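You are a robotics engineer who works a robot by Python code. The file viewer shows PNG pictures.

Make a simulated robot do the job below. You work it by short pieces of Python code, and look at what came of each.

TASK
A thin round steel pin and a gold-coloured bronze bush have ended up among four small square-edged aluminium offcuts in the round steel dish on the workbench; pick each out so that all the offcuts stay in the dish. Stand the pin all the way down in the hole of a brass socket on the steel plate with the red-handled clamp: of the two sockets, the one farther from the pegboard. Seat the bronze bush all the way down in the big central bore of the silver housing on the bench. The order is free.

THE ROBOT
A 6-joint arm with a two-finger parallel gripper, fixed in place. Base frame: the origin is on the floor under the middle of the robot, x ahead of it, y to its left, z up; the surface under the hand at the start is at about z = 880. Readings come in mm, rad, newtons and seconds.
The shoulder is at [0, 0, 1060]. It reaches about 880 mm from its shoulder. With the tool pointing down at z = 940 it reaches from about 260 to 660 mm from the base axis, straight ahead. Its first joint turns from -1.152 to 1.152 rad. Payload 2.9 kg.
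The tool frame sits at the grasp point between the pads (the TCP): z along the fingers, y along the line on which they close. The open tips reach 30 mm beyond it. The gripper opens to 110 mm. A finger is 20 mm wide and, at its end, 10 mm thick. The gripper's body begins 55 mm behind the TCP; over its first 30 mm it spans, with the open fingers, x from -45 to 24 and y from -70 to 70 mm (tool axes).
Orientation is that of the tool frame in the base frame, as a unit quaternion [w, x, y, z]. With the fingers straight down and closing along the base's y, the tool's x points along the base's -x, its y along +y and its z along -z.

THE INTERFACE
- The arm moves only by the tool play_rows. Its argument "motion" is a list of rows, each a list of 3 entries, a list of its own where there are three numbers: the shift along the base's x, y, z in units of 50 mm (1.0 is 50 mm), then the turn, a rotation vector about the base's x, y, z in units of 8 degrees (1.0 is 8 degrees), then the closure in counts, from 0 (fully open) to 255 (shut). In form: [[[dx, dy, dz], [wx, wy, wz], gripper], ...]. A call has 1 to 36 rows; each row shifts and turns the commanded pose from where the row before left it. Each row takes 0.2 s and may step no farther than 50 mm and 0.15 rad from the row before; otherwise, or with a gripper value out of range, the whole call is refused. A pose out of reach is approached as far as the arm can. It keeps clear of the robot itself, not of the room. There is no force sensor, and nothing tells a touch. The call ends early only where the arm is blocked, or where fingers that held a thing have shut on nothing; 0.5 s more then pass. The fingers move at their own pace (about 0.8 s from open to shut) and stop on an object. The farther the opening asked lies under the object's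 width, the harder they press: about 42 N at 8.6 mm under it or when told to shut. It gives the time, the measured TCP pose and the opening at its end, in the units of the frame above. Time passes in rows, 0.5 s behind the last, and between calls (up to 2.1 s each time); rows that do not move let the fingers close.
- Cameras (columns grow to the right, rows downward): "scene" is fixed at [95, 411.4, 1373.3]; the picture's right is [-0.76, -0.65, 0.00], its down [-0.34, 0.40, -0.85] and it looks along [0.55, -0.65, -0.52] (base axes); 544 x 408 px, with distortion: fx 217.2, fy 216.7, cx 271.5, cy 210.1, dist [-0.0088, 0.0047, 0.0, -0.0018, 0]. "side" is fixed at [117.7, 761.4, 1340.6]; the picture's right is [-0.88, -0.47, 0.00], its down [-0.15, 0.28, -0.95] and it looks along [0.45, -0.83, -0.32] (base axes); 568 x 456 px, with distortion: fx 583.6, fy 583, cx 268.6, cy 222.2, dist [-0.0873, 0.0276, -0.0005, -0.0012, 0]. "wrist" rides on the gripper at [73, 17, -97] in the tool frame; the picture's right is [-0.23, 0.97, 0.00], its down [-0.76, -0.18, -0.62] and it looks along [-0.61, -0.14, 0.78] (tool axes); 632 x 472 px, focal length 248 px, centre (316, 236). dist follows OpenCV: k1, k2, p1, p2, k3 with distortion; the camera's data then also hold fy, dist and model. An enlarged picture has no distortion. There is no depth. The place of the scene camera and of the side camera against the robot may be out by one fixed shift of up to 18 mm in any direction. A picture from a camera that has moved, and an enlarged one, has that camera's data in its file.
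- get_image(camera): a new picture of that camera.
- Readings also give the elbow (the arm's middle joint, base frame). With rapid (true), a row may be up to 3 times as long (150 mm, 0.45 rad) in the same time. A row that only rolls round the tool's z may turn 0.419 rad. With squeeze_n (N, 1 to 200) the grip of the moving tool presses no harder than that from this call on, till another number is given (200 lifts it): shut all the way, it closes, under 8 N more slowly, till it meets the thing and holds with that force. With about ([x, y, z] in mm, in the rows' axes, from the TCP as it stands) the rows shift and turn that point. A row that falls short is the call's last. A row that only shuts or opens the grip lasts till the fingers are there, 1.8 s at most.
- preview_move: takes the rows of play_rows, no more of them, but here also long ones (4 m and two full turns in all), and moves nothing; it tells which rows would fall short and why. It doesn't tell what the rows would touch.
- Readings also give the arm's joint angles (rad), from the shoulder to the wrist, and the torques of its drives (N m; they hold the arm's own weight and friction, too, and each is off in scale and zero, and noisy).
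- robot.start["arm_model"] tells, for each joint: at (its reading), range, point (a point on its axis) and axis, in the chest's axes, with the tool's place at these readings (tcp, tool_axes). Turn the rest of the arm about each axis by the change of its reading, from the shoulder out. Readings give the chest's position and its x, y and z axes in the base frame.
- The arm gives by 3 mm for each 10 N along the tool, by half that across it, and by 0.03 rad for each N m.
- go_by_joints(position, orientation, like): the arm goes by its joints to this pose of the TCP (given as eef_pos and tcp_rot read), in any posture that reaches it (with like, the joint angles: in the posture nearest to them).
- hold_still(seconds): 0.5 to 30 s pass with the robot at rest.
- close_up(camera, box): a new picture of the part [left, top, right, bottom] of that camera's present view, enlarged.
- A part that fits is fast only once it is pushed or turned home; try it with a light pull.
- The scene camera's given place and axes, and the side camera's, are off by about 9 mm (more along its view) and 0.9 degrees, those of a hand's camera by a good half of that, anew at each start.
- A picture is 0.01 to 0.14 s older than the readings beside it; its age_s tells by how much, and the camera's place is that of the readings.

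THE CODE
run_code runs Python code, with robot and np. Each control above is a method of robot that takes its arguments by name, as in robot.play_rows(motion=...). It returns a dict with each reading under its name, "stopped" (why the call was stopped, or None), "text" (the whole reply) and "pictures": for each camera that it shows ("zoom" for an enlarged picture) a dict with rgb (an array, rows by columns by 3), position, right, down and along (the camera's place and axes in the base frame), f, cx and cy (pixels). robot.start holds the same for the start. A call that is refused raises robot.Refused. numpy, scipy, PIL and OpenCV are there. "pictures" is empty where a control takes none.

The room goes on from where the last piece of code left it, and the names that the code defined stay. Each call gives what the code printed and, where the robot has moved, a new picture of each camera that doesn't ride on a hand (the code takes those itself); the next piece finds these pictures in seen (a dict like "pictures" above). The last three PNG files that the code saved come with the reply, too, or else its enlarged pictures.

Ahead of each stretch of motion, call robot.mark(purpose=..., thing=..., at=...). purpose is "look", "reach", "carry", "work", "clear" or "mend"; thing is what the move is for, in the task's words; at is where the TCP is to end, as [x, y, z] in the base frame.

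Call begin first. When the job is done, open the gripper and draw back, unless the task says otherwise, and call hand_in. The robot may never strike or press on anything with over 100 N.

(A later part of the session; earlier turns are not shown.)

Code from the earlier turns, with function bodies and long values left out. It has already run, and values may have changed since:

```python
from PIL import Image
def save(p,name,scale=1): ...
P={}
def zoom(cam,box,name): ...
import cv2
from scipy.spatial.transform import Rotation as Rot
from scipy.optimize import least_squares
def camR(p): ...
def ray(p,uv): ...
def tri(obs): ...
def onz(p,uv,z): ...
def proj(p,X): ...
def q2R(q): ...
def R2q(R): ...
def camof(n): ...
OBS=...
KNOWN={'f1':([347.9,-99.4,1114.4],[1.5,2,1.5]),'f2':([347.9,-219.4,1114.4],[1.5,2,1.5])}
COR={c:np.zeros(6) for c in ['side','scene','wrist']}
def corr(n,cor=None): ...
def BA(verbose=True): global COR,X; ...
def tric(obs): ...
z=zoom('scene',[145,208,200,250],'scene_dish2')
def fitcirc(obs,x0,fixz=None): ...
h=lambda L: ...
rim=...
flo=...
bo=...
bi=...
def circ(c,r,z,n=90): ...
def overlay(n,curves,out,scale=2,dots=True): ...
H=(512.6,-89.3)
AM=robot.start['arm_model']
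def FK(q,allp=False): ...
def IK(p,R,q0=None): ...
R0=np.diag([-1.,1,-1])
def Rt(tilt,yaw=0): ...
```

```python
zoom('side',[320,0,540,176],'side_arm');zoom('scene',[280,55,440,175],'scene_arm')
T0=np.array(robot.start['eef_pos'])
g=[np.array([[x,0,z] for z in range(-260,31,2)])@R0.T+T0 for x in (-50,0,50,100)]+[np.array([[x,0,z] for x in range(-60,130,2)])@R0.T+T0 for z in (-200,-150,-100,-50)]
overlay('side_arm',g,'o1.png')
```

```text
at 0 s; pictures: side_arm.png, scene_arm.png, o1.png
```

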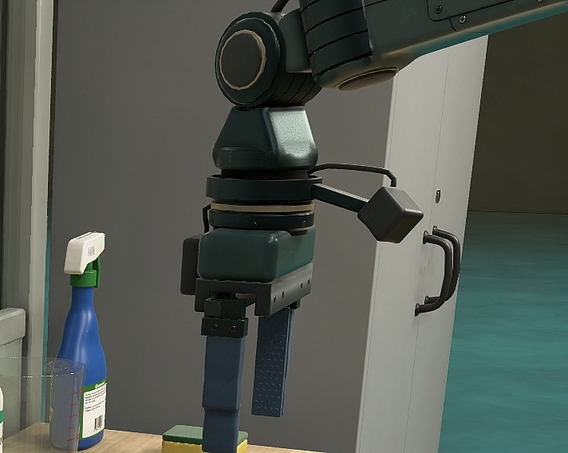

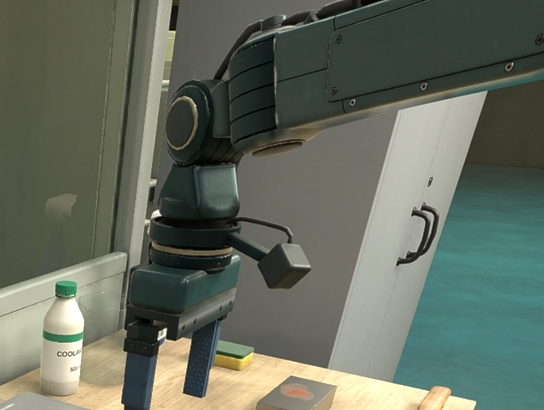

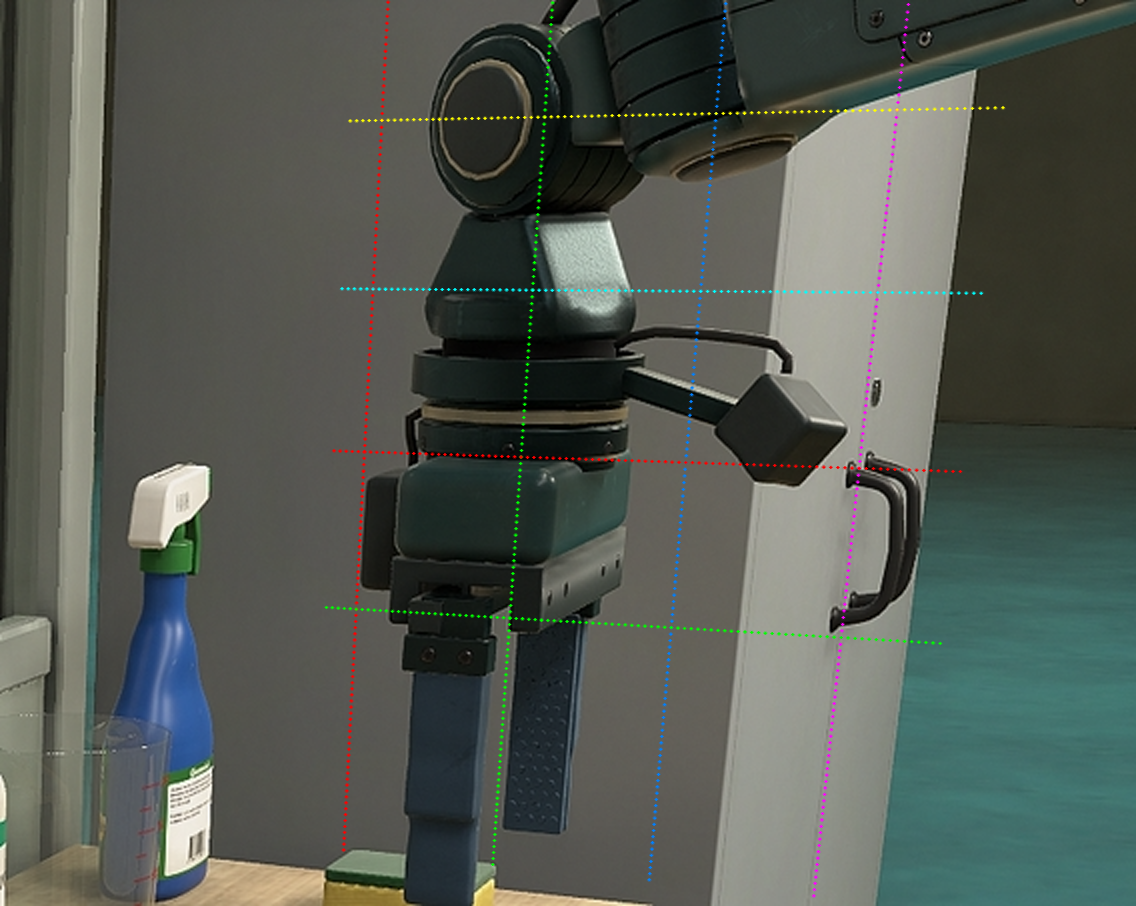

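```python
from scipy.interpolate import CubicSpline
from scipy.spatial.transform import Slerp
S={'p':np.array(robot.start['eef_pos'],float),'R':R0.copy(),'g':0,'r':robot.start}
def g_of(mm): return int(np.clip(round(255*(1-mm/110)),0,255))
def bez(pts,t):
    pts=[np.array(p,float) for p in pts]
    while len(pts)>1: pts=[a*(1-t)+b*t for a,b in zip(pts[:-1],pts[1:])]
    return pts[0]
def path(ctrl,R,n,g=None,p0=None,Rs=None,rot=(0,1),gt=0.0,ease=True):
    p0=S['p'] if p0 is None else p0; Rs=S['R'] if Rs is None else Rs; R=Rs if R is None else R
    sl=Slerp([0,1],Rot.from_matrix([Rs,R]));out=[]
    for i in range(1,n+1):
        u=i/n; t=(0.35*u+0.65*(3*u*u-2*u**3)) if ease else u
        tr=np.clip((t-rot[0])/(rot[1]-rot[0]),0,1)
        out.append((bez([p0]+list(ctrl),t),sl(tr).as_matrix(),S['g'] if g is None or u<gt else g))
    return out
def rows(poses):
    p,R=S['p'],S['R'];out=[]
    for a,b,g in poses:
        out.append([list(map(float,(a-p)/50)),list(map(float,np.degrees(Rot.from_matrix(b@R.T).as_rotvec())/8)),int(g)]);p,R=a,b
    return out
def seg(x,a,b):
    a=np.array(a,float);b=np.array(b,float);t=np.clip((x-a)@(b-a)/((b-a)@(b-a)),0,1);return np.linalg.norm(x-a-t*(b-a))
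OBST={'handle':([530,125,998],[440,125,940],10),'clamparm':([398,129,997],[415,127,910],18),'bottle':([775,10,880],[775,10,1045],40)}
def check(poses):
    q=np.array(S['r']['joint angles']);q[2]=0;best={};qs=[]
    for i,(p,R,g) in enumerate(poses):
        q,e=IK(p,R,q);pts=FK(q,True)[2];qs.append(q)
        if e>1: print('IK err',i,e)
        sp=[('cam',p+R@[83,19,-111],25),('cable',p+R@[70,17,-137],8),('w1',p+R@[0,0,-130],42),('w2',pts[5],48),('w3',pts[4],55),('fa',0.7*pts[4]+0.3*pts[3],55),('b1',p+R@[0,55,-75],36),('b2',p+R@[0,-55,-75],36),('b3',p+R@[-25,0,-75],32),('tip',p+R@[0,0,20],35)]
        for n,c,r in sp:
            for o,(a,b,ro) in OBST.items():
                d=seg(c,a,b)-r-ro
                if o not in best or d<best[o][0]: best[o]=(round(d),n,i)
    rw=rows(poses)
    print(best,'max step',max(np.linalg.norm(r[0]) for r in rw)*50,max(np.radians(8*np.linalg.norm(r[1])) for r in rw),'q',qs[-1])
    print(robot.preview_move(motion=rw)['text'])
def play(poses,**k):
    r=robot.play_rows(motion=rows(poses),**k)
    S['p'],S['R'],S['g']=poses[-1];S['r']=r
    print('stopped',r['stopped'],'pos',r['eef_pos'],'err',np.array(r['eef_pos'])-S['p'],'roterr',np.degrees(Rot.from_matrix(q2R(r['tcp_rot'])@S['R'].T).as_rotvec()),'gap',r['finger_gap'],'tq',r['joint torques'])
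    return r
RB=Rt(38)
GB=np.array([768.5,154.8,916.5])-RB@[10,0,30];print(GB)
PRE=GB+[-18,0,48]
pp=path([[520,-20,1130],[690,155,1090],PRE],RB,16,g=g_of(52),rot=(0,0.9))
check(pp)
check([(GB,RB,0)])
for th in (36,40,45):
    R=Rt(th);check([(np.array([714,145,901.5])-R@[10,0,30],R,0)])
```

```text
[757.91 154.8  946.3 ]
{'handle': (59, 'cam', 13), 'clamparm': (137, 'fa', 15), 'bottle': (45, 'b2', 15)} max step 50.787523131710266 0.06079203738459635 q [-0.26  1.03  0.    0.86  0.2   0.6   0.1 ]
every row is in reach
{'handle': (72, 'cam', 0), 'clamparm': (106, 'fa', 0), 'bottle': (34, 'b2', 0)} max step 556.0952071531176 0.6632251157578454 q [-0.26  1.16  0.    0.74  0.19  0.58  0.1 ]
every row is in reach
{'handle': (28, 'cam', 0), 'clamparm': (103, 'fa', 0), 'bottle': (64, 'b2', 0)} max step 517.8071428140979 0.6283185307179586 q [-0.26  1.    0.    1.13  0.16  0.39  0.15]
every row is in reach
{'handle': (30, 'cam', 0), 'clamparm': (98, 'fa', 0), 'bottle': (69, 'b2', 0)} max step 516.6821952189465 0.6981317007977318 q [-0.27  0.97  0.    1.22  0.18  0.27  0.16]
every row is in reach
{'handle': (23, 'w2', 0), 'clamparm': (87, 'w3', 0), 'bottle': (73, 'tip', 0)} max step 515.4246883146822 0.7853981633974484 q [-0.27  0.96  0.    1.3   0.19  0.11  0.17]
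every row is in reach
at 0 s; pictures: scene, side
```

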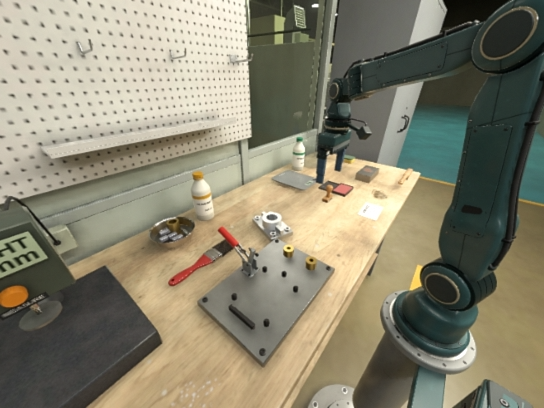

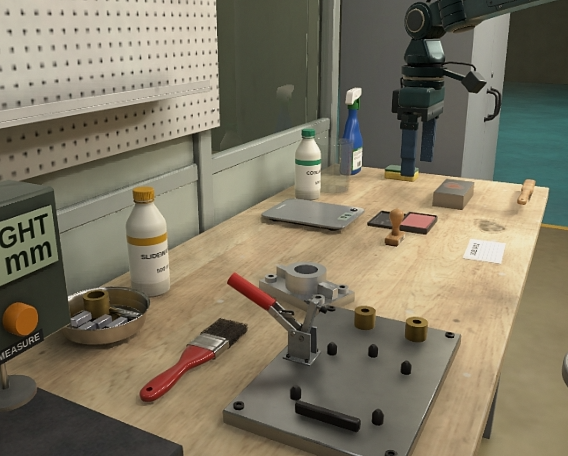

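```python
robot.mark(purpose='reach',thing='bronze bush',at=GB.tolist())
r=play(path([[520,-20,1130],[690,155,1090],PRE],RB,18,g=g_of(52),rot=(0,0.9)))
POSE={'w0':robot.start,'w1':r}
P['w1']=robot.get_image(camera='wrist')['pictures']['wrist'];save(P['w1'],'w1.png',2)
zoom('side',[55,215,195,327],'side_1');zoom('scene',[140,175,230,243],'scene_1')
```

```text
stopped None pos [738.0, 154.4, 994.7] err [-1.91 -0.4   0.4 ] roterr [-0.04  0.08  0.11] gap 52.4 tq [-0.09, -19.46, -0.46, -4.55, -0.01, -0.64, 0.14]
at 4 s; pictures: scene, side, w1.png, side_1.png, scene_1.png
```

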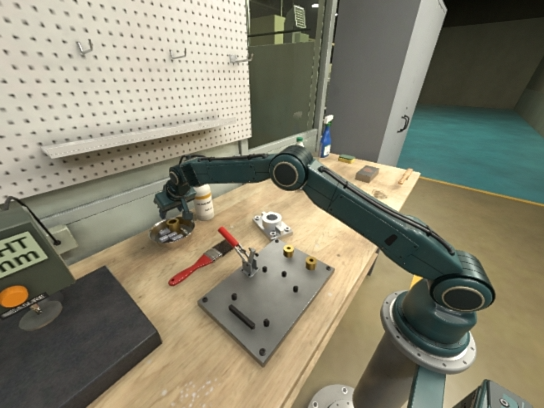

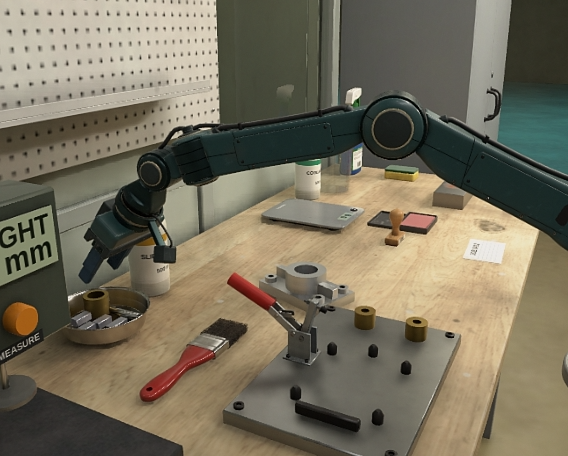

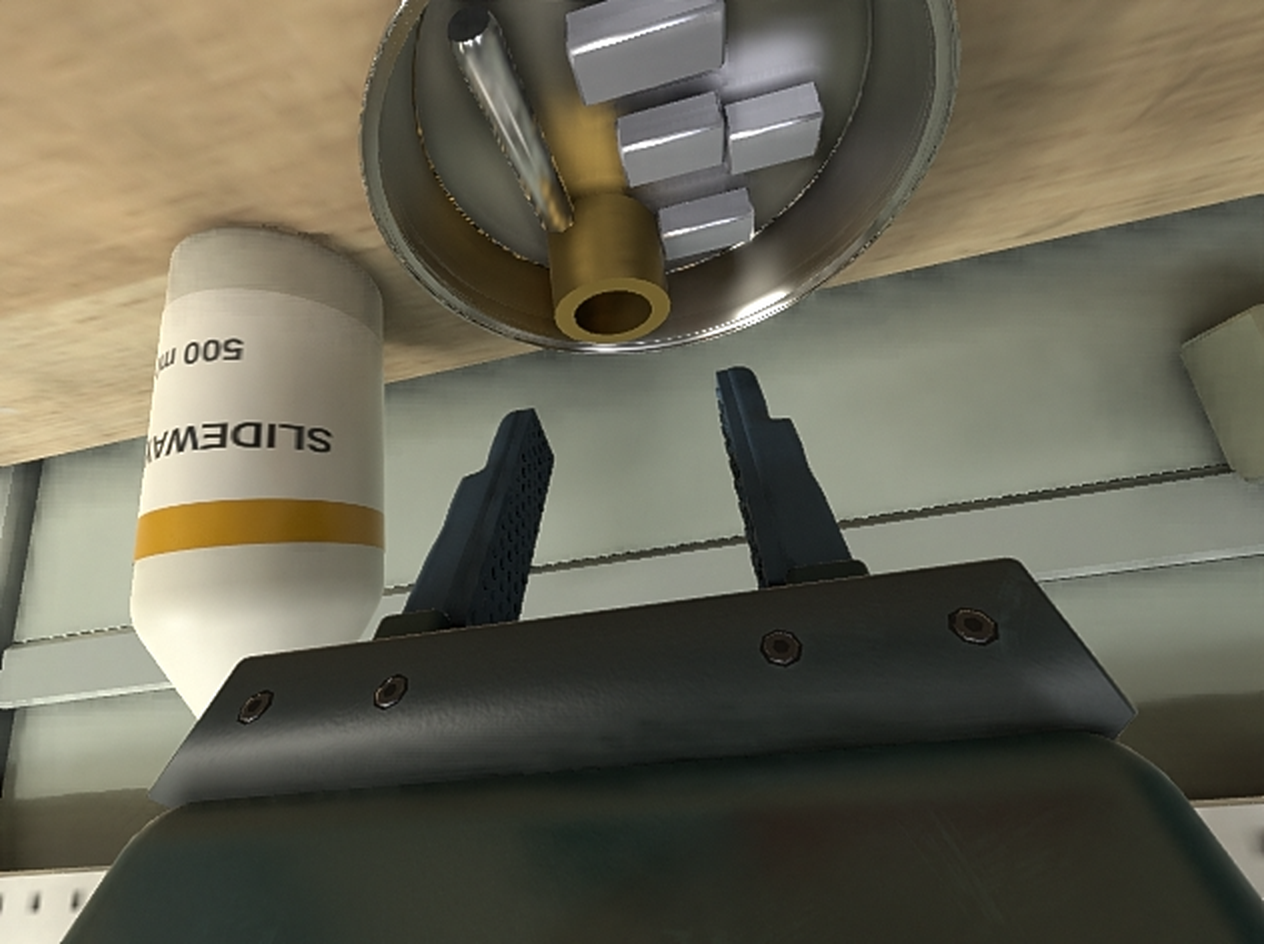

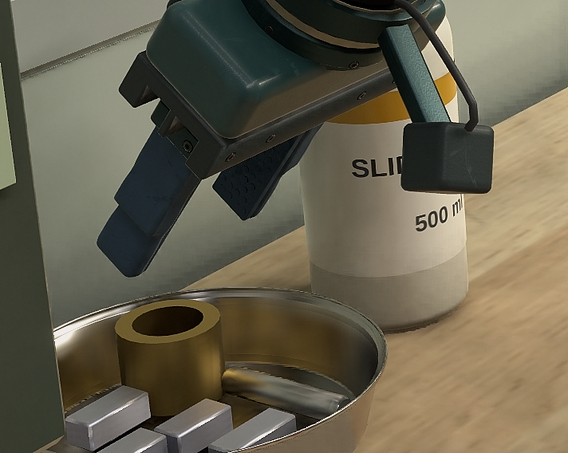

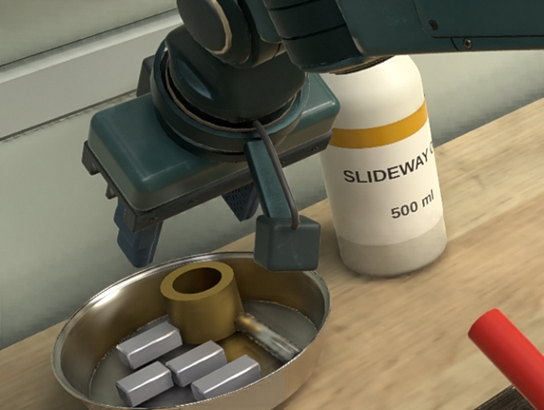

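```python
zoom('wrist',[190,0,430,180],'w1_dish');zoom('wrist',[215,125,415,275],'w1_fing')
def fing(r,gap=None):
    p=np.array(r['eef_pos']);R=q2R(r['tcp_rot']);g=r['finger_gap'] if gap is None else gap;out=[]
    for y in (g/2,g/2+10,-g/2,-g/2-10):
        L=[[10,y,z] for z in np.arange(0,30,1.)]+[[x,y,30] for x in np.arange(10,-10,-1.)]+[[-10,y,z] for z in np.arange(30,0,-1.)]
        out.append(np.array(L)@R.T+p)
    return out
B=(769.65,154.8)
cs=[circ(B,20.2,932.3),circ(B,13.7,932.3),circ((739.1,174.7),74.8,926.8,200),np.linspace([749.7,144.7,906.5],[689.8,145.8,906.5],30)]
overlay('w1_dish',cs,'o1.png');overlay('w1_fing',fing(r)+cs[:2],'o2.png');overlay('side_1',fing(r)+cs[:2],'o3.png')
for n in ['w0','w1']:
    rr=POSE[n];R=q2R(rr['tcp_rot']);print(R.T@(P[n]['position']-rr['eef_pos']),(R.T@camR(P[n])).round(4).tolist())
print(P['w1']['position'],P['w1_dish']['position'],P['w1_fing']['position'])
```

```text
[ 73.9   18.4  -97.65] [[-0.2282, -0.7635, -0.6042], [0.9736, -0.1791, -0.1414], [-0.0002, -0.6205, 0.7842]]
[ 72.57  17.2  -96.36] [[-0.2282, -0.7623, -0.6056], [0.9736, -0.1781, -0.1426], [0.0009, -0.6222, 0.7829]]
[ 621.5  171.4 1026.1] [ 621.5  171.4 1026.1] [ 621.5  171.4 1026.1]
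at 4 s; pictures: o1.png, o2.png, o3.png
```

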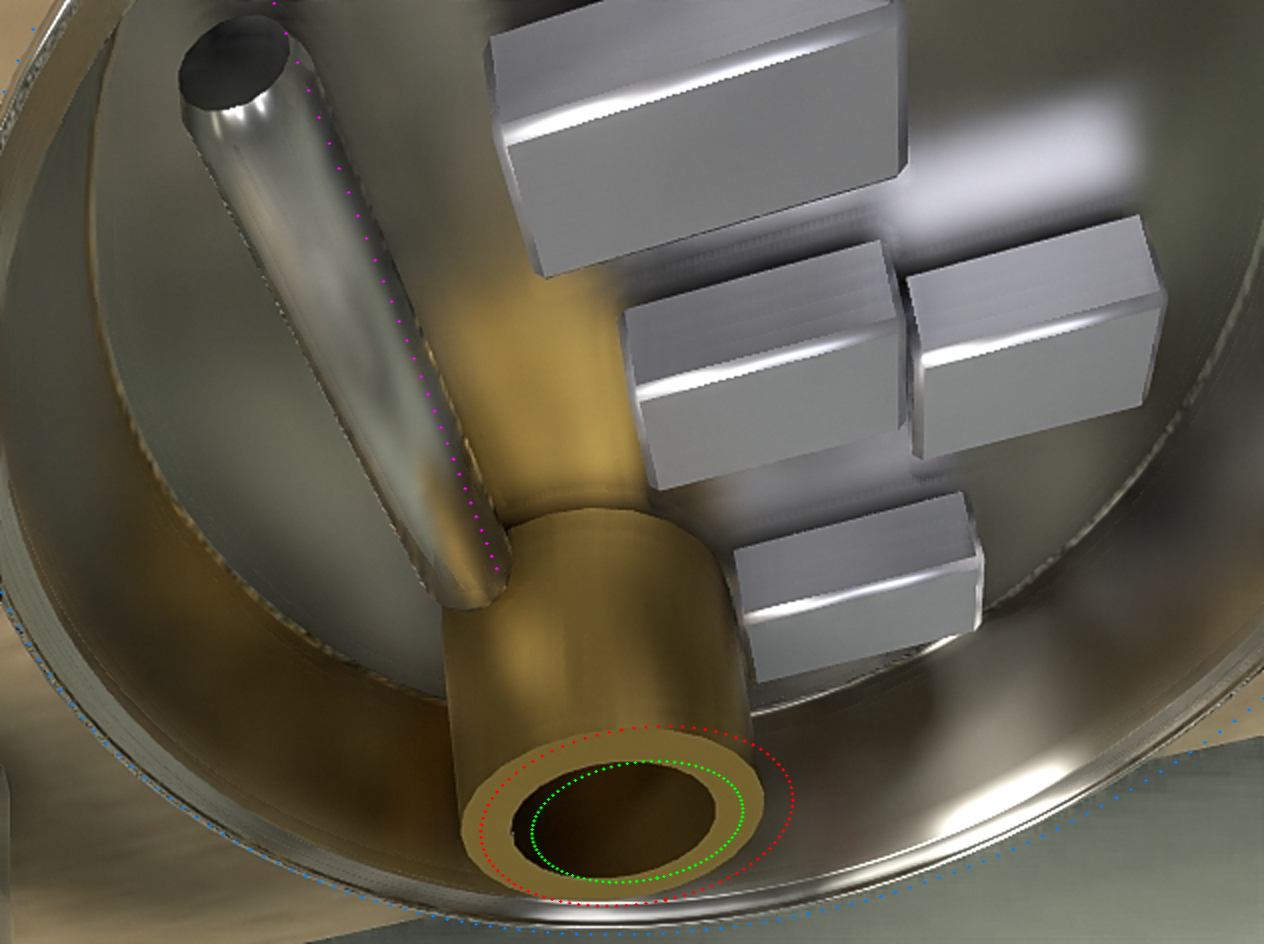

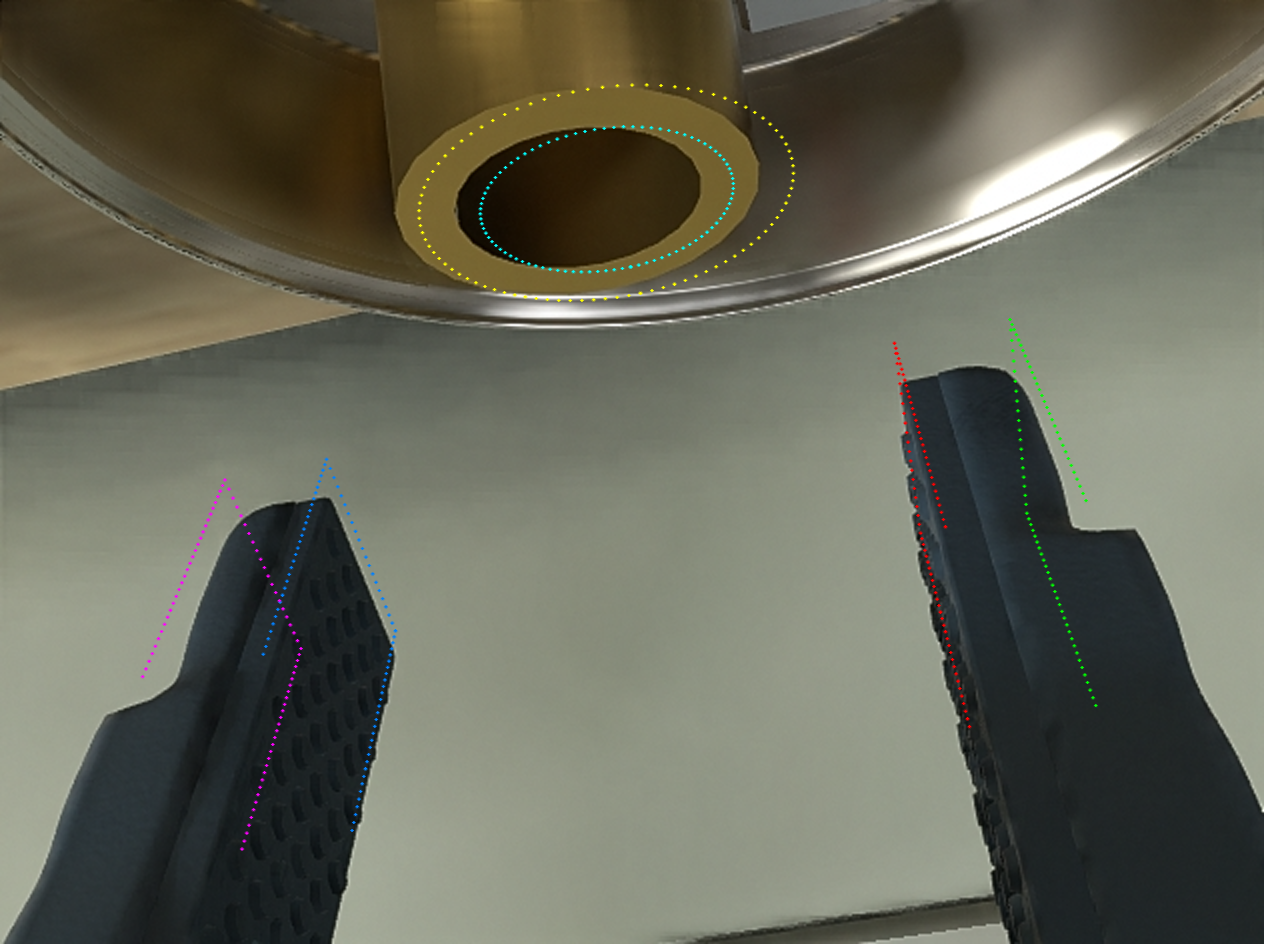

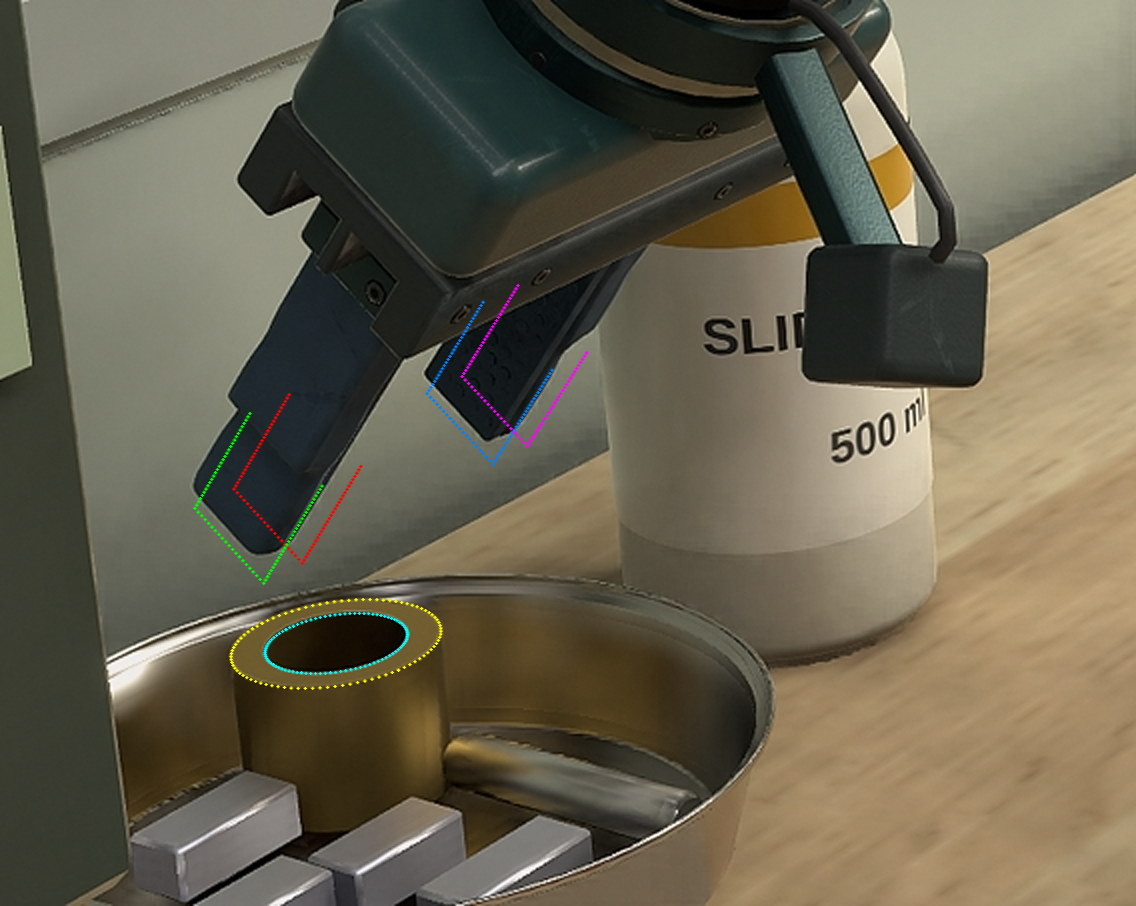

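```python
save(zoom('side',[72,222,166,297],'side_1h'),'side_1h.png',2)
save(P['side_hand'],'side_hand.png',2);save(P['scene_hand'],'scene_hand.png',2)
```

```text
at 4 s; pictures: side_1h.png, side_hand.png, scene_hand.png
```

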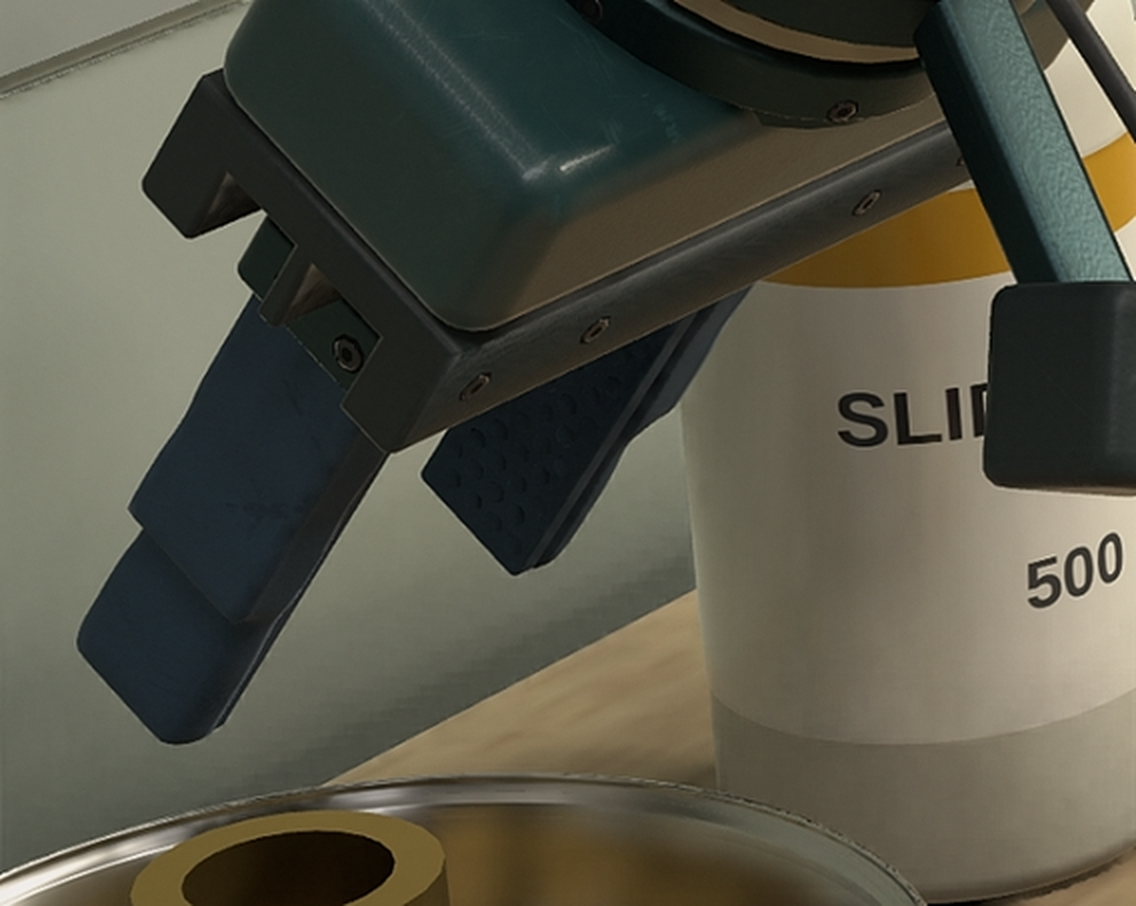

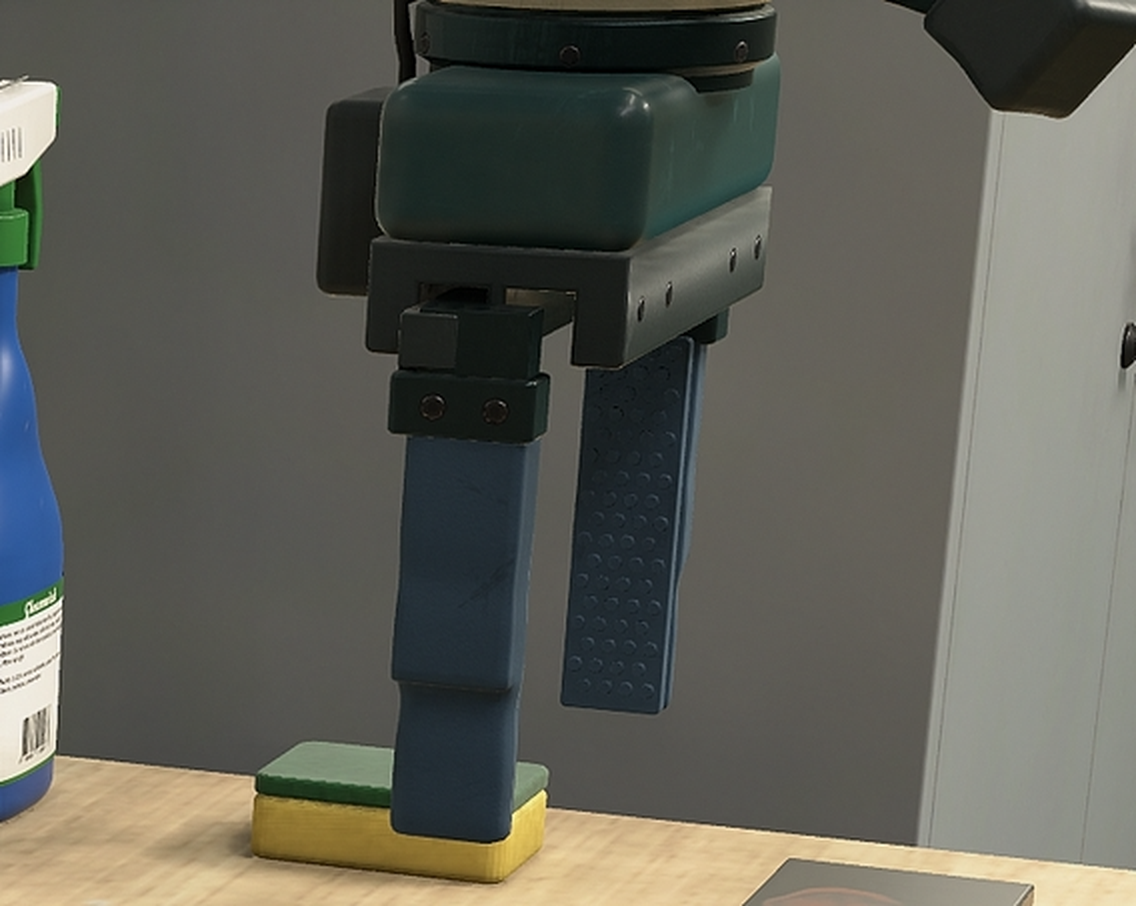

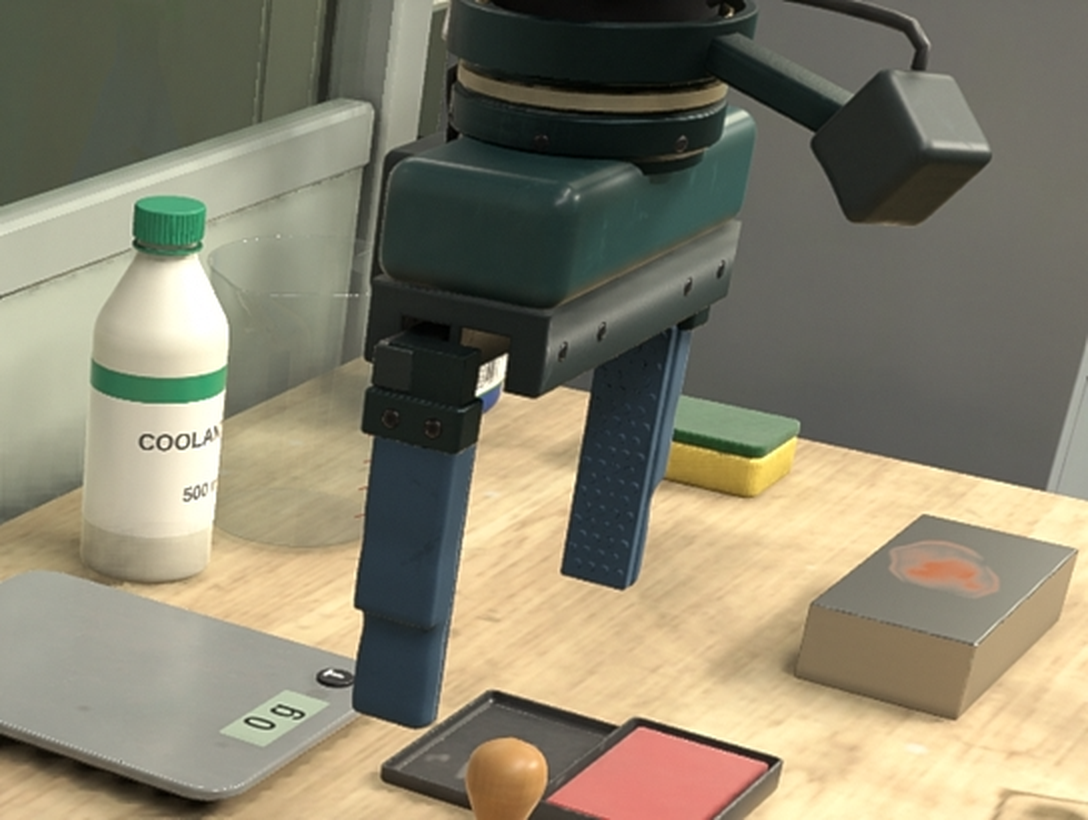

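```python
zoom('wrist',[105,305,225,395],'w1_s1');zoom('wrist',[370,265,510,370],'w1_s2');save(P['w1_fing'],'w1_fing.png',2)
```

```text
at 4 s; pictures: w1_s1.png, w1_s2.png, w1_fing.png
```

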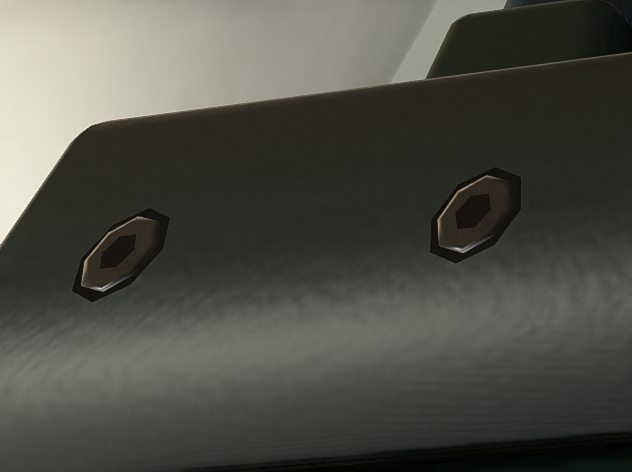

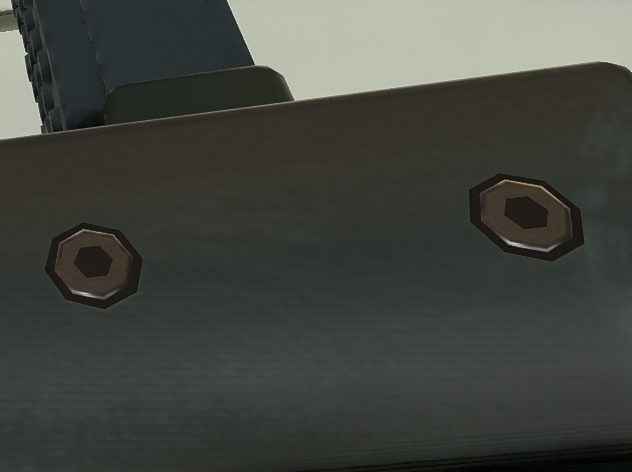

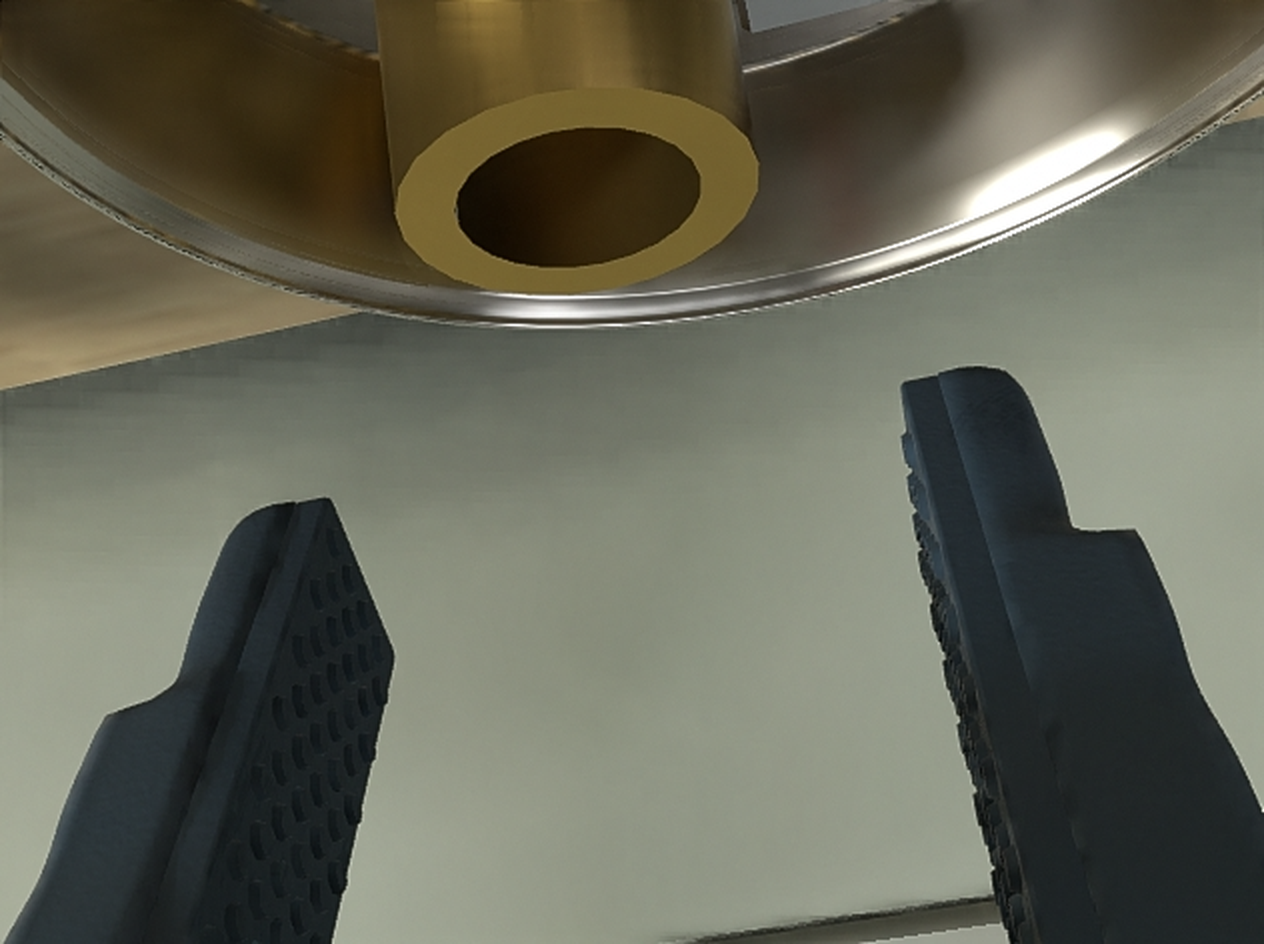

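```python
OBS.pop('f1',0);OBS.pop('f2',0);OBS.pop('peg1',0)
H2=lambda a,b:((a+.5)/2-.5,(b+.5)/2-.5)
OBS['bush']=[('side_dish2',H2(415,270.5)),('scene_dish2',H2(546,265)),('w1_fing',H2(578.5,201))]
OBS['o1a']=[('side_dish2',H2(288,459)),('scene_dish2',H2(446,397)),('w1_dish',H2(759,683))]
OBS['o2a']=[('side_dish2',H2(529,497)),('scene_dish2',H2(591,459)),('w1_dish',H2(658,490))]
OBS['o3a']=[('side_dish2',H2(715,525)),('scene_dish2',H2(702,505)),('w1_dish',H2(545,277))]
OBS['o4a']=[('side_dish2',H2(338,583)),('scene_dish2',H2(417,526)),('w1_dish',H2(923,459))]
OBS['o4d']=[('side_dish2',H2(196,664)),('scene_dish2',H2(282,595)),('w1_dish',H2(1143,405))]
# tool obs: (pose, image, name, uv)
TOBS=[('w0','side_hand','s4',H2(641,309)),('w0','side_hand','s3',H2(670,294)),('w0','side_hand','s2',H2(733,260)),('w0','side_hand','s1',H2(758,247)),
('w0','scene_hand','s4',H2(563,352)),('w0','scene_hand','s3',H2(602,332)),('w0','scene_hand','s2',H2(688,287)),('w0','scene_hand','s1',H2(721,270)),
('w1','side_1h','s4',H2(476,387)),('w1','side_1h','s3',H2(596,330)),('w1','side_1h','s2',H2(867,203)),
('w1','w1_s1','s1',(118,251)),('w1','w1_s1','s2',(473,211)),('w1','w1_s2','s3',(93,261)),('w1','w1_s2','s4',(526,212)),
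('w0','side_hand','f+-',H2(659,714)),('w0','side_hand','f--',H2(560,705)),('w0','scene_hand','f+-',H2(625,591)),('w0','scene_hand','f--',H2(560,575)),
('w1','side_1h','f+-',H2(515,578)),('w1','side_1h','f--',H2(419,474)),
('w1','w1_fing','f+-',H2(328,495)),('w1','w1_fing','f--',H2(396,655)),('w1','w1_fing','f++',H2(900,380)),
('w0','w0_hous','f++',(413,95)),('w0','w0_hous','f-+',(413,236)),('w0','w0_card','f+-',(437,359)),('w0','w0_card','f--',(464,406)),
('w0','side_hand','r1',H2(741,50)),('w0','scene_hand','r1',H2(682,144)),('w1','side_1h','r1',H2(843,112))]
MP=np.array([73.2,17.2,-97.0]);MR=np.array([[-0.2282,-0.7629,-0.6049],[0.9736,-0.1786,-0.1420],[0,-0.6213,0.7835]]);U_,_,V_=np.linalg.svd(MR);MR=U_@V_
def toolpt(nm,t,gap):
    if nm[0]=='s': return np.array([t[0],[-t[1],-t[2],t[2],t[1]][int(nm[1])-1],t[3]])
    if nm[0]=='r': return t[7:10]
    return np.array([t[4]*(1 if nm[1]=='+' else -1),(gap/2+t[6])*(1 if nm[2]=='+' else -1),t[5]])
HP={}
def prior_pose(k):
    r=POSE[k];R1=q2R(r['tcp_rot']);p1=np.array(r['eef_pos'])
    R2=camR(P[k])@MR.T;p2=P[k]['position']-R2@MP
    return (p1+p2)/2,Rot.from_matrix([R1,R2]).mean().as_matrix()
def corr(n,cor=None,hp=None):
    p=dict(P[n]); c=(cor or COR)[camof(n)]; hp=HP if hp is None else hp
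    if camof(n)=='wrist':
        k=n.split('_')[0]; a,b=hp[k] if k in hp else prior_pose(k); R=b@MR; p['position']=a+b@MP
    else: R=camR(p)
    p['position']=p['position']+R@c[:3]; R=R@Rot.from_rotvec(c[3:]).as_matrix()
    p['right'],p['down'],p['along']=R.T; return p
def BA(verbose=True):
    global COR,X,HP,TP
    names=list(OBS);ks=list(POSE);pr={k:prior_pose(k) for k in ks};o=28+6*len(ks);sc=np.array([1,1,1,.001,.001,.001])
    x0=np.concatenate([np.zeros(18),[24,48,26,-65,9,28,0,30,0,-105],np.zeros(6*len(ks))]+[tri(OBS[n])[0] for n in names])
    def unpack(x):
        cor={c:x[6*i:6*i+6]*sc for i,c in enumerate(['side','scene','wrist'])}
        hp={k:(pr[k][0]+x[28+6*i:31+6*i],Rot.from_rotvec(x[31+6*i:34+6*i]*.001).as_matrix()@pr[k][1]) for i,k in enumerate(ks)}
        return cor,hp
    def res(x,show=False):
        cor,hp=unpack(x);r=[];cache={}
        def C(im):
            if im not in cache: cache[im]=corr(im,cor,hp)
            return cache[im]
        for i,n in enumerate(names):
            Xp=x[o+3*i:o+3+3*i];e=[proj(C(im),Xp)[0]-uv for im,uv in OBS[n]]
            r+=list(np.ravel(e)/1.0)
            if show: print(n,Xp,np.linalg.norm(e,axis=1))
            if n in KNOWN: r+=list((Xp-KNOWN[n][0])/KNOWN[n][1])
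        ee=[]
        for k,im,nm,uv in TOBS:
            e=proj(C(im),hp[k][0]+hp[k][1]@toolpt(nm,x[18:28],POSE[k]['finger_gap']))[0]-uv;r+=list(e/(1.5 if nm[0]=='f' else .8));ee.append(np.linalg.norm(e))
        if show: print(np.array(ee))
        r+=list(x[0:12]/10)+list(x[12:15]/3)+list(x[15:18]/6)+[x[24]/0.5]
        for i in range(len(ks)): r+=list(x[28+6*i:31+6*i]/0.5)+list(x[31+6*i:34+6*i]/2)
        return np.array(r)
    s=least_squares(res,x0,loss='soft_l1',f_scale=2);COR,HP=unpack(s.x);TP=s.x[18:28]
    X={n:s.x[o+3*i:o+3+3*i] for i,n in enumerate(names)}
    print(s.cost,s.x[:18].reshape(3,6),TP,s.x[28:o].reshape(-1,6),sep='\n')
    if verbose: res(s.x,True)
BA()
```

```text
17.032994849688556
[[ -4.52   8.18   0.78   3.23  -2.64   6.57]
 [ -8.65   0.27  -8.93 -12.85  18.68   5.18]
 [  2.24  -4.17  -2.22  -2.05  -9.23 -10.02]]
[  23.22   45.83   25.14  -63.58    9.72   30.3     0.63   29.5    12.67 -105.31]
[[ 0.1  -0.16 -0.13 -0.41 -0.12 -0.53]
 [-0.11  0.12  0.06  0.23  0.04  0.04]]
sockA [290.69   0.22 925.07] [0.68 0.59 0.41]
sockB [370.51   0.14 925.02] [0.48 0.5  0.26]
hous [511.53 -91.76 930.07] [0.76 1.4  0.56]
screw [435.14 -24.67 903.91] [0.26 0.86 0.13]
h1 [446.38 -99.94 906.98] [0.1  0.3  0.07]
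h2 [577.69 -84.18 907.01] [0.17 0.25 0.11]
h3 [467.16 -43.85 906.74] [0.08 0.16]
c1 [ 295.1  -393.08  881.9 ] [0.16 0.16 0.03]
c2 [ 302.01 -519.54  882.01] [0.65 0.67 0.12]
c3 [ 226.25 -522.13  883.34] [0.53 0.16 0.28]
c4 [ 219.65 -397.93  881.9 ] [0.86 0.72 0.12]
knob [ 450.93 -430.84  940.18] [0.36 0.64 0.29]
bhole [560.09 280.26 894.3 ] [0.6  0.81 0.24]
bush [772.62 151.26 925.61] [0.61 0.11 0.52]
blk1 [ 361.4  -731.72  921.67] [0.29 0.33]
blk2 [ 361.37 -895.92  920.11] [0.4  0.46]
peg2 [330.64  77.31 916.05] [0.63 0.45 0.57]
o1a [777.08 173.46 906.07] [0.2  0.12 0.28]
o2a [740.28 166.23 905.73] [0.29 0.57 0.12]
o3a [712.62 160.78 905.81] [0.29 0.34 0.22]
o4a [745.5  196.11 905.82] [0.18 0.44 0.14]
o4d [746.01 220.46 905.62] [0.16 0.33 0.1 ]
[0.14 0.41 0.24 0.14 0.07 0.19 0.15 0.14 0.08 0.3  0.21 0.16 0.16 0.05 0.08 0.58 0.57 0.58 0.64 0.59 0.61 1.04 0.51 0.63 1.28 0.46 0.33 0.63 0.31
 0.29 0.1 ]
at 4 s; pictures: none, as the robot has not moved
```

```python
RIMOBS=[('side_dish2',h([(82,294),(260,229),(620,171),(900,205),(1040,295),(1058,360),(1010,468),(800,603),(500,680),(250,692),(60,657)])),
 ('scene_dish2',h([(72,520),(130,388),(350,237),(680,168),(900,215),(979,330),(930,462),(760,587),(480,670),(300,682),(130,630)])),
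 ('w0_dish',[(340,138),(420,145),(470,175),(489,218),(465,280),(400,335)]),('w1_fing',h([(0,142),(360,313),(600,331),(900,280),(1240,110)]))]
FLOBS=[('side_dish2',h([(120,537),(270,457),(600,390),(750,400),(880,440),(965,490)])),
 ('scene_dish2',h([(195,630),(220,545),(330,435),(440,380),(720,330),(850,355),(932,430)])),('w1_dish',h([(88,200),(150,460),(300,635),(780,708),(1100,515),(1240,300)]))]
rim=fitcirc(RIMOBS,[740,180,925,85]);flo=fitcirc(FLOBS,[740,180,900,70]);print(rim,flo)
bo=fitcirc([('side_dish2',h([(261,295),(300,240),(450,208),(540,222),(570,255),(520,305),(380,337),(300,327)])),('w1_fing',h([(396,210),(610,87),(759,175),(550,293)]))],[770,154,932,20]);print(bo)
B=X['bush']
overlay('w1_dish',[circ(B,20.1,B[2]),circ(B,20.1,B[2]-32),circ(rim[0],rim[0][3],rim[0][2],200),circ(flo[0],flo[0][3],flo[0][2],200)],'o1.png')
overlay('side_dish2',[circ(B,20.1,B[2]),circ(B,20.1,B[2]-32),circ(rim[0],rim[0][3],rim[0][2],200),circ(flo[0],flo[0][3],flo[0][2],200)],'o2.png')
GB=np.array([B[0]-1.5,B[1],910.0])-RB@[10,0,30];print(GB)
for c in ([10,-36,30],[-10,-36,30],[10,-40,12],[10,36,30]):
    q=GB+RB@c;print(q,np.linalg.norm(q[:2]-rim[0][:2]))
```

```text
(array([740.57, 172.  , 921.12,  75.23]), np.float64(0.403806988060469)) (array([740.11, 172.09, 892.15,  63.18]), np.float64(0.32864177678369283))
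(array([772.48, 151.36, 925.75,  20.41]), np.float64(0.17911836209976917))
[760.53 151.26 939.8 ]
[771.12 115.26 910.  ] 64.43256564389529
[786.88 115.26 922.31] 73.23032836058948
[760.04 111.26 924.18] 63.77516431966204
[771.12 187.26 910.  ] 34.14636696440093
at 4 s; pictures: o1.png, o2.png
```

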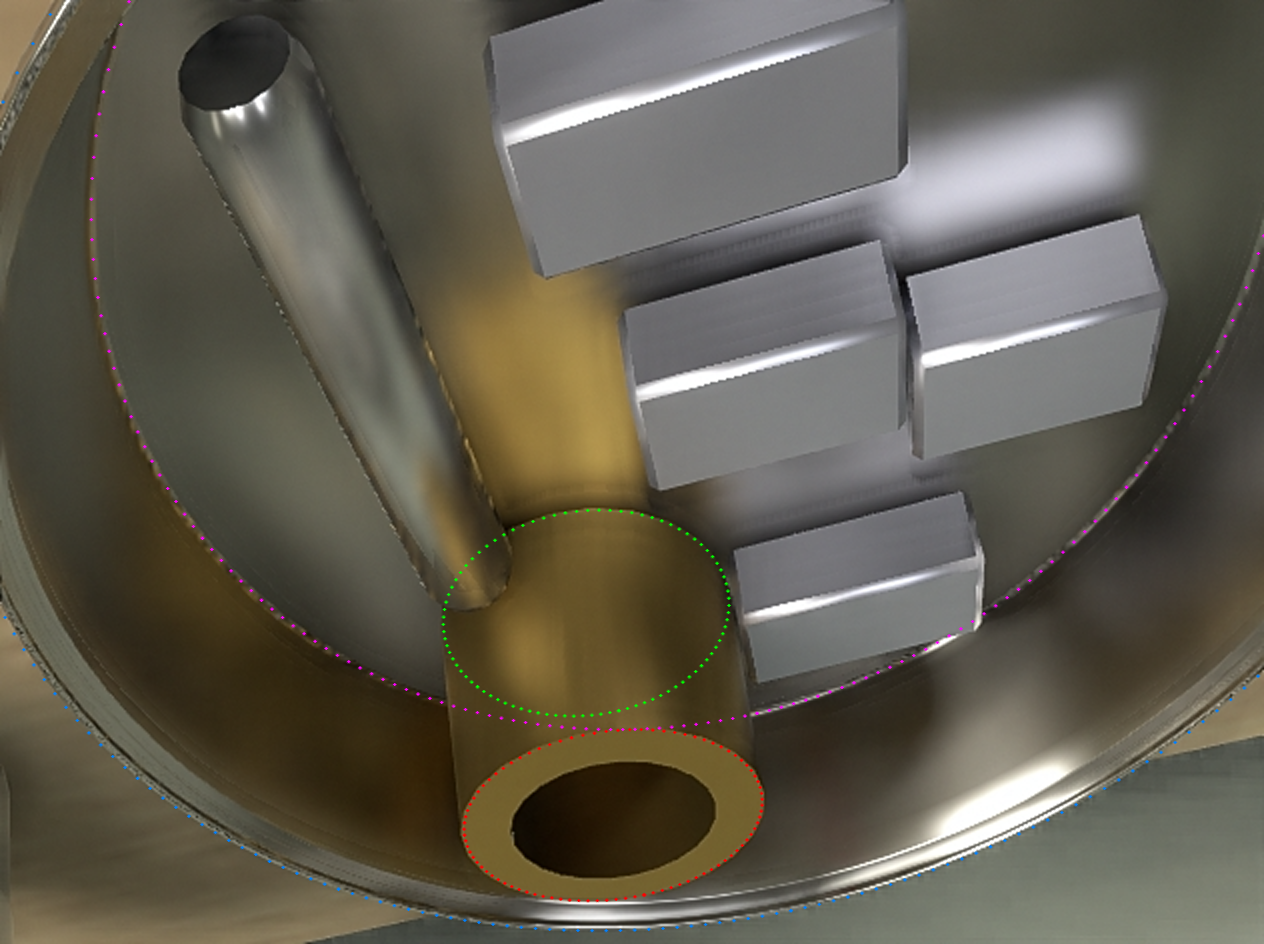

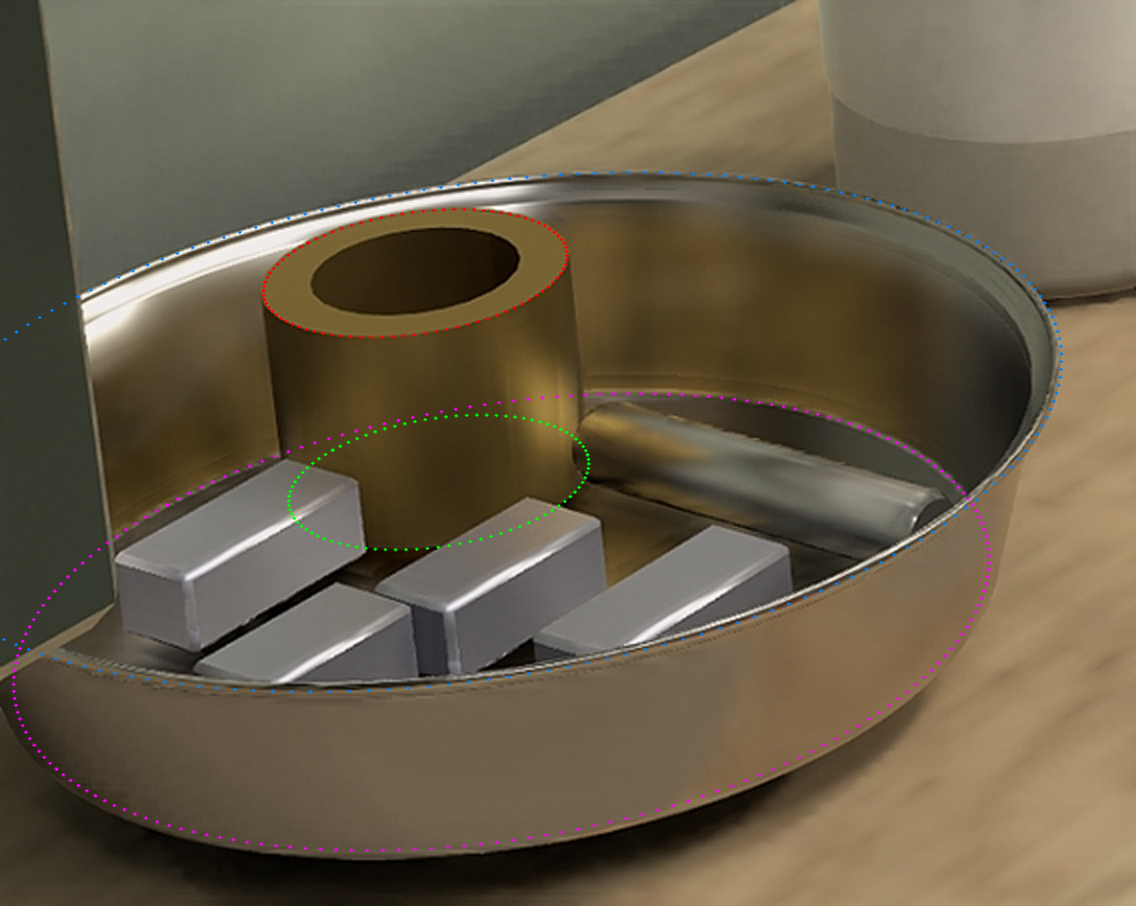

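```python
GB=np.array([B[0]-2.0,B[1]+0.3,910.3])-RB@[10,0,30]
off=S['p']-HP['w1'][0];print(off)
robot.mark(purpose='reach',thing='bronze bush',at=GB.tolist())
r=play(path([GB+off+[-6,0,26],GB+off],RB,6,g=g_of(48)))
def snap(k):
    POSE[k]=S['r'];P[k]=robot.get_image(camera='wrist')['pictures']['wrist'];print(k,prior_pose(k)[0])
snap('w2');print(GB)
save(zoom('wrist',[215,125,415,275],'w2_fing'),'w2_fing.png',2);save(zoom('side',[62,255,156,330],'side_2'),'side_2.png',2)
```

```text
[ 1.57  0.33 -0.46]
stopped None pos [762.3, 150.7, 942.7] err [ 0.7  -1.19  3.07] roterr [ 0.   -0.07  0.  ] gap 48.2 tq [-0.27, -17.55, -0.44, -4.14, -0.04, -0.43, 0.11]
w2 [761.17 150.66 942.55]
[760.03 151.56 940.1 ]
at 6 s; pictures: scene, side, w2_fing.png, side_2.png
```

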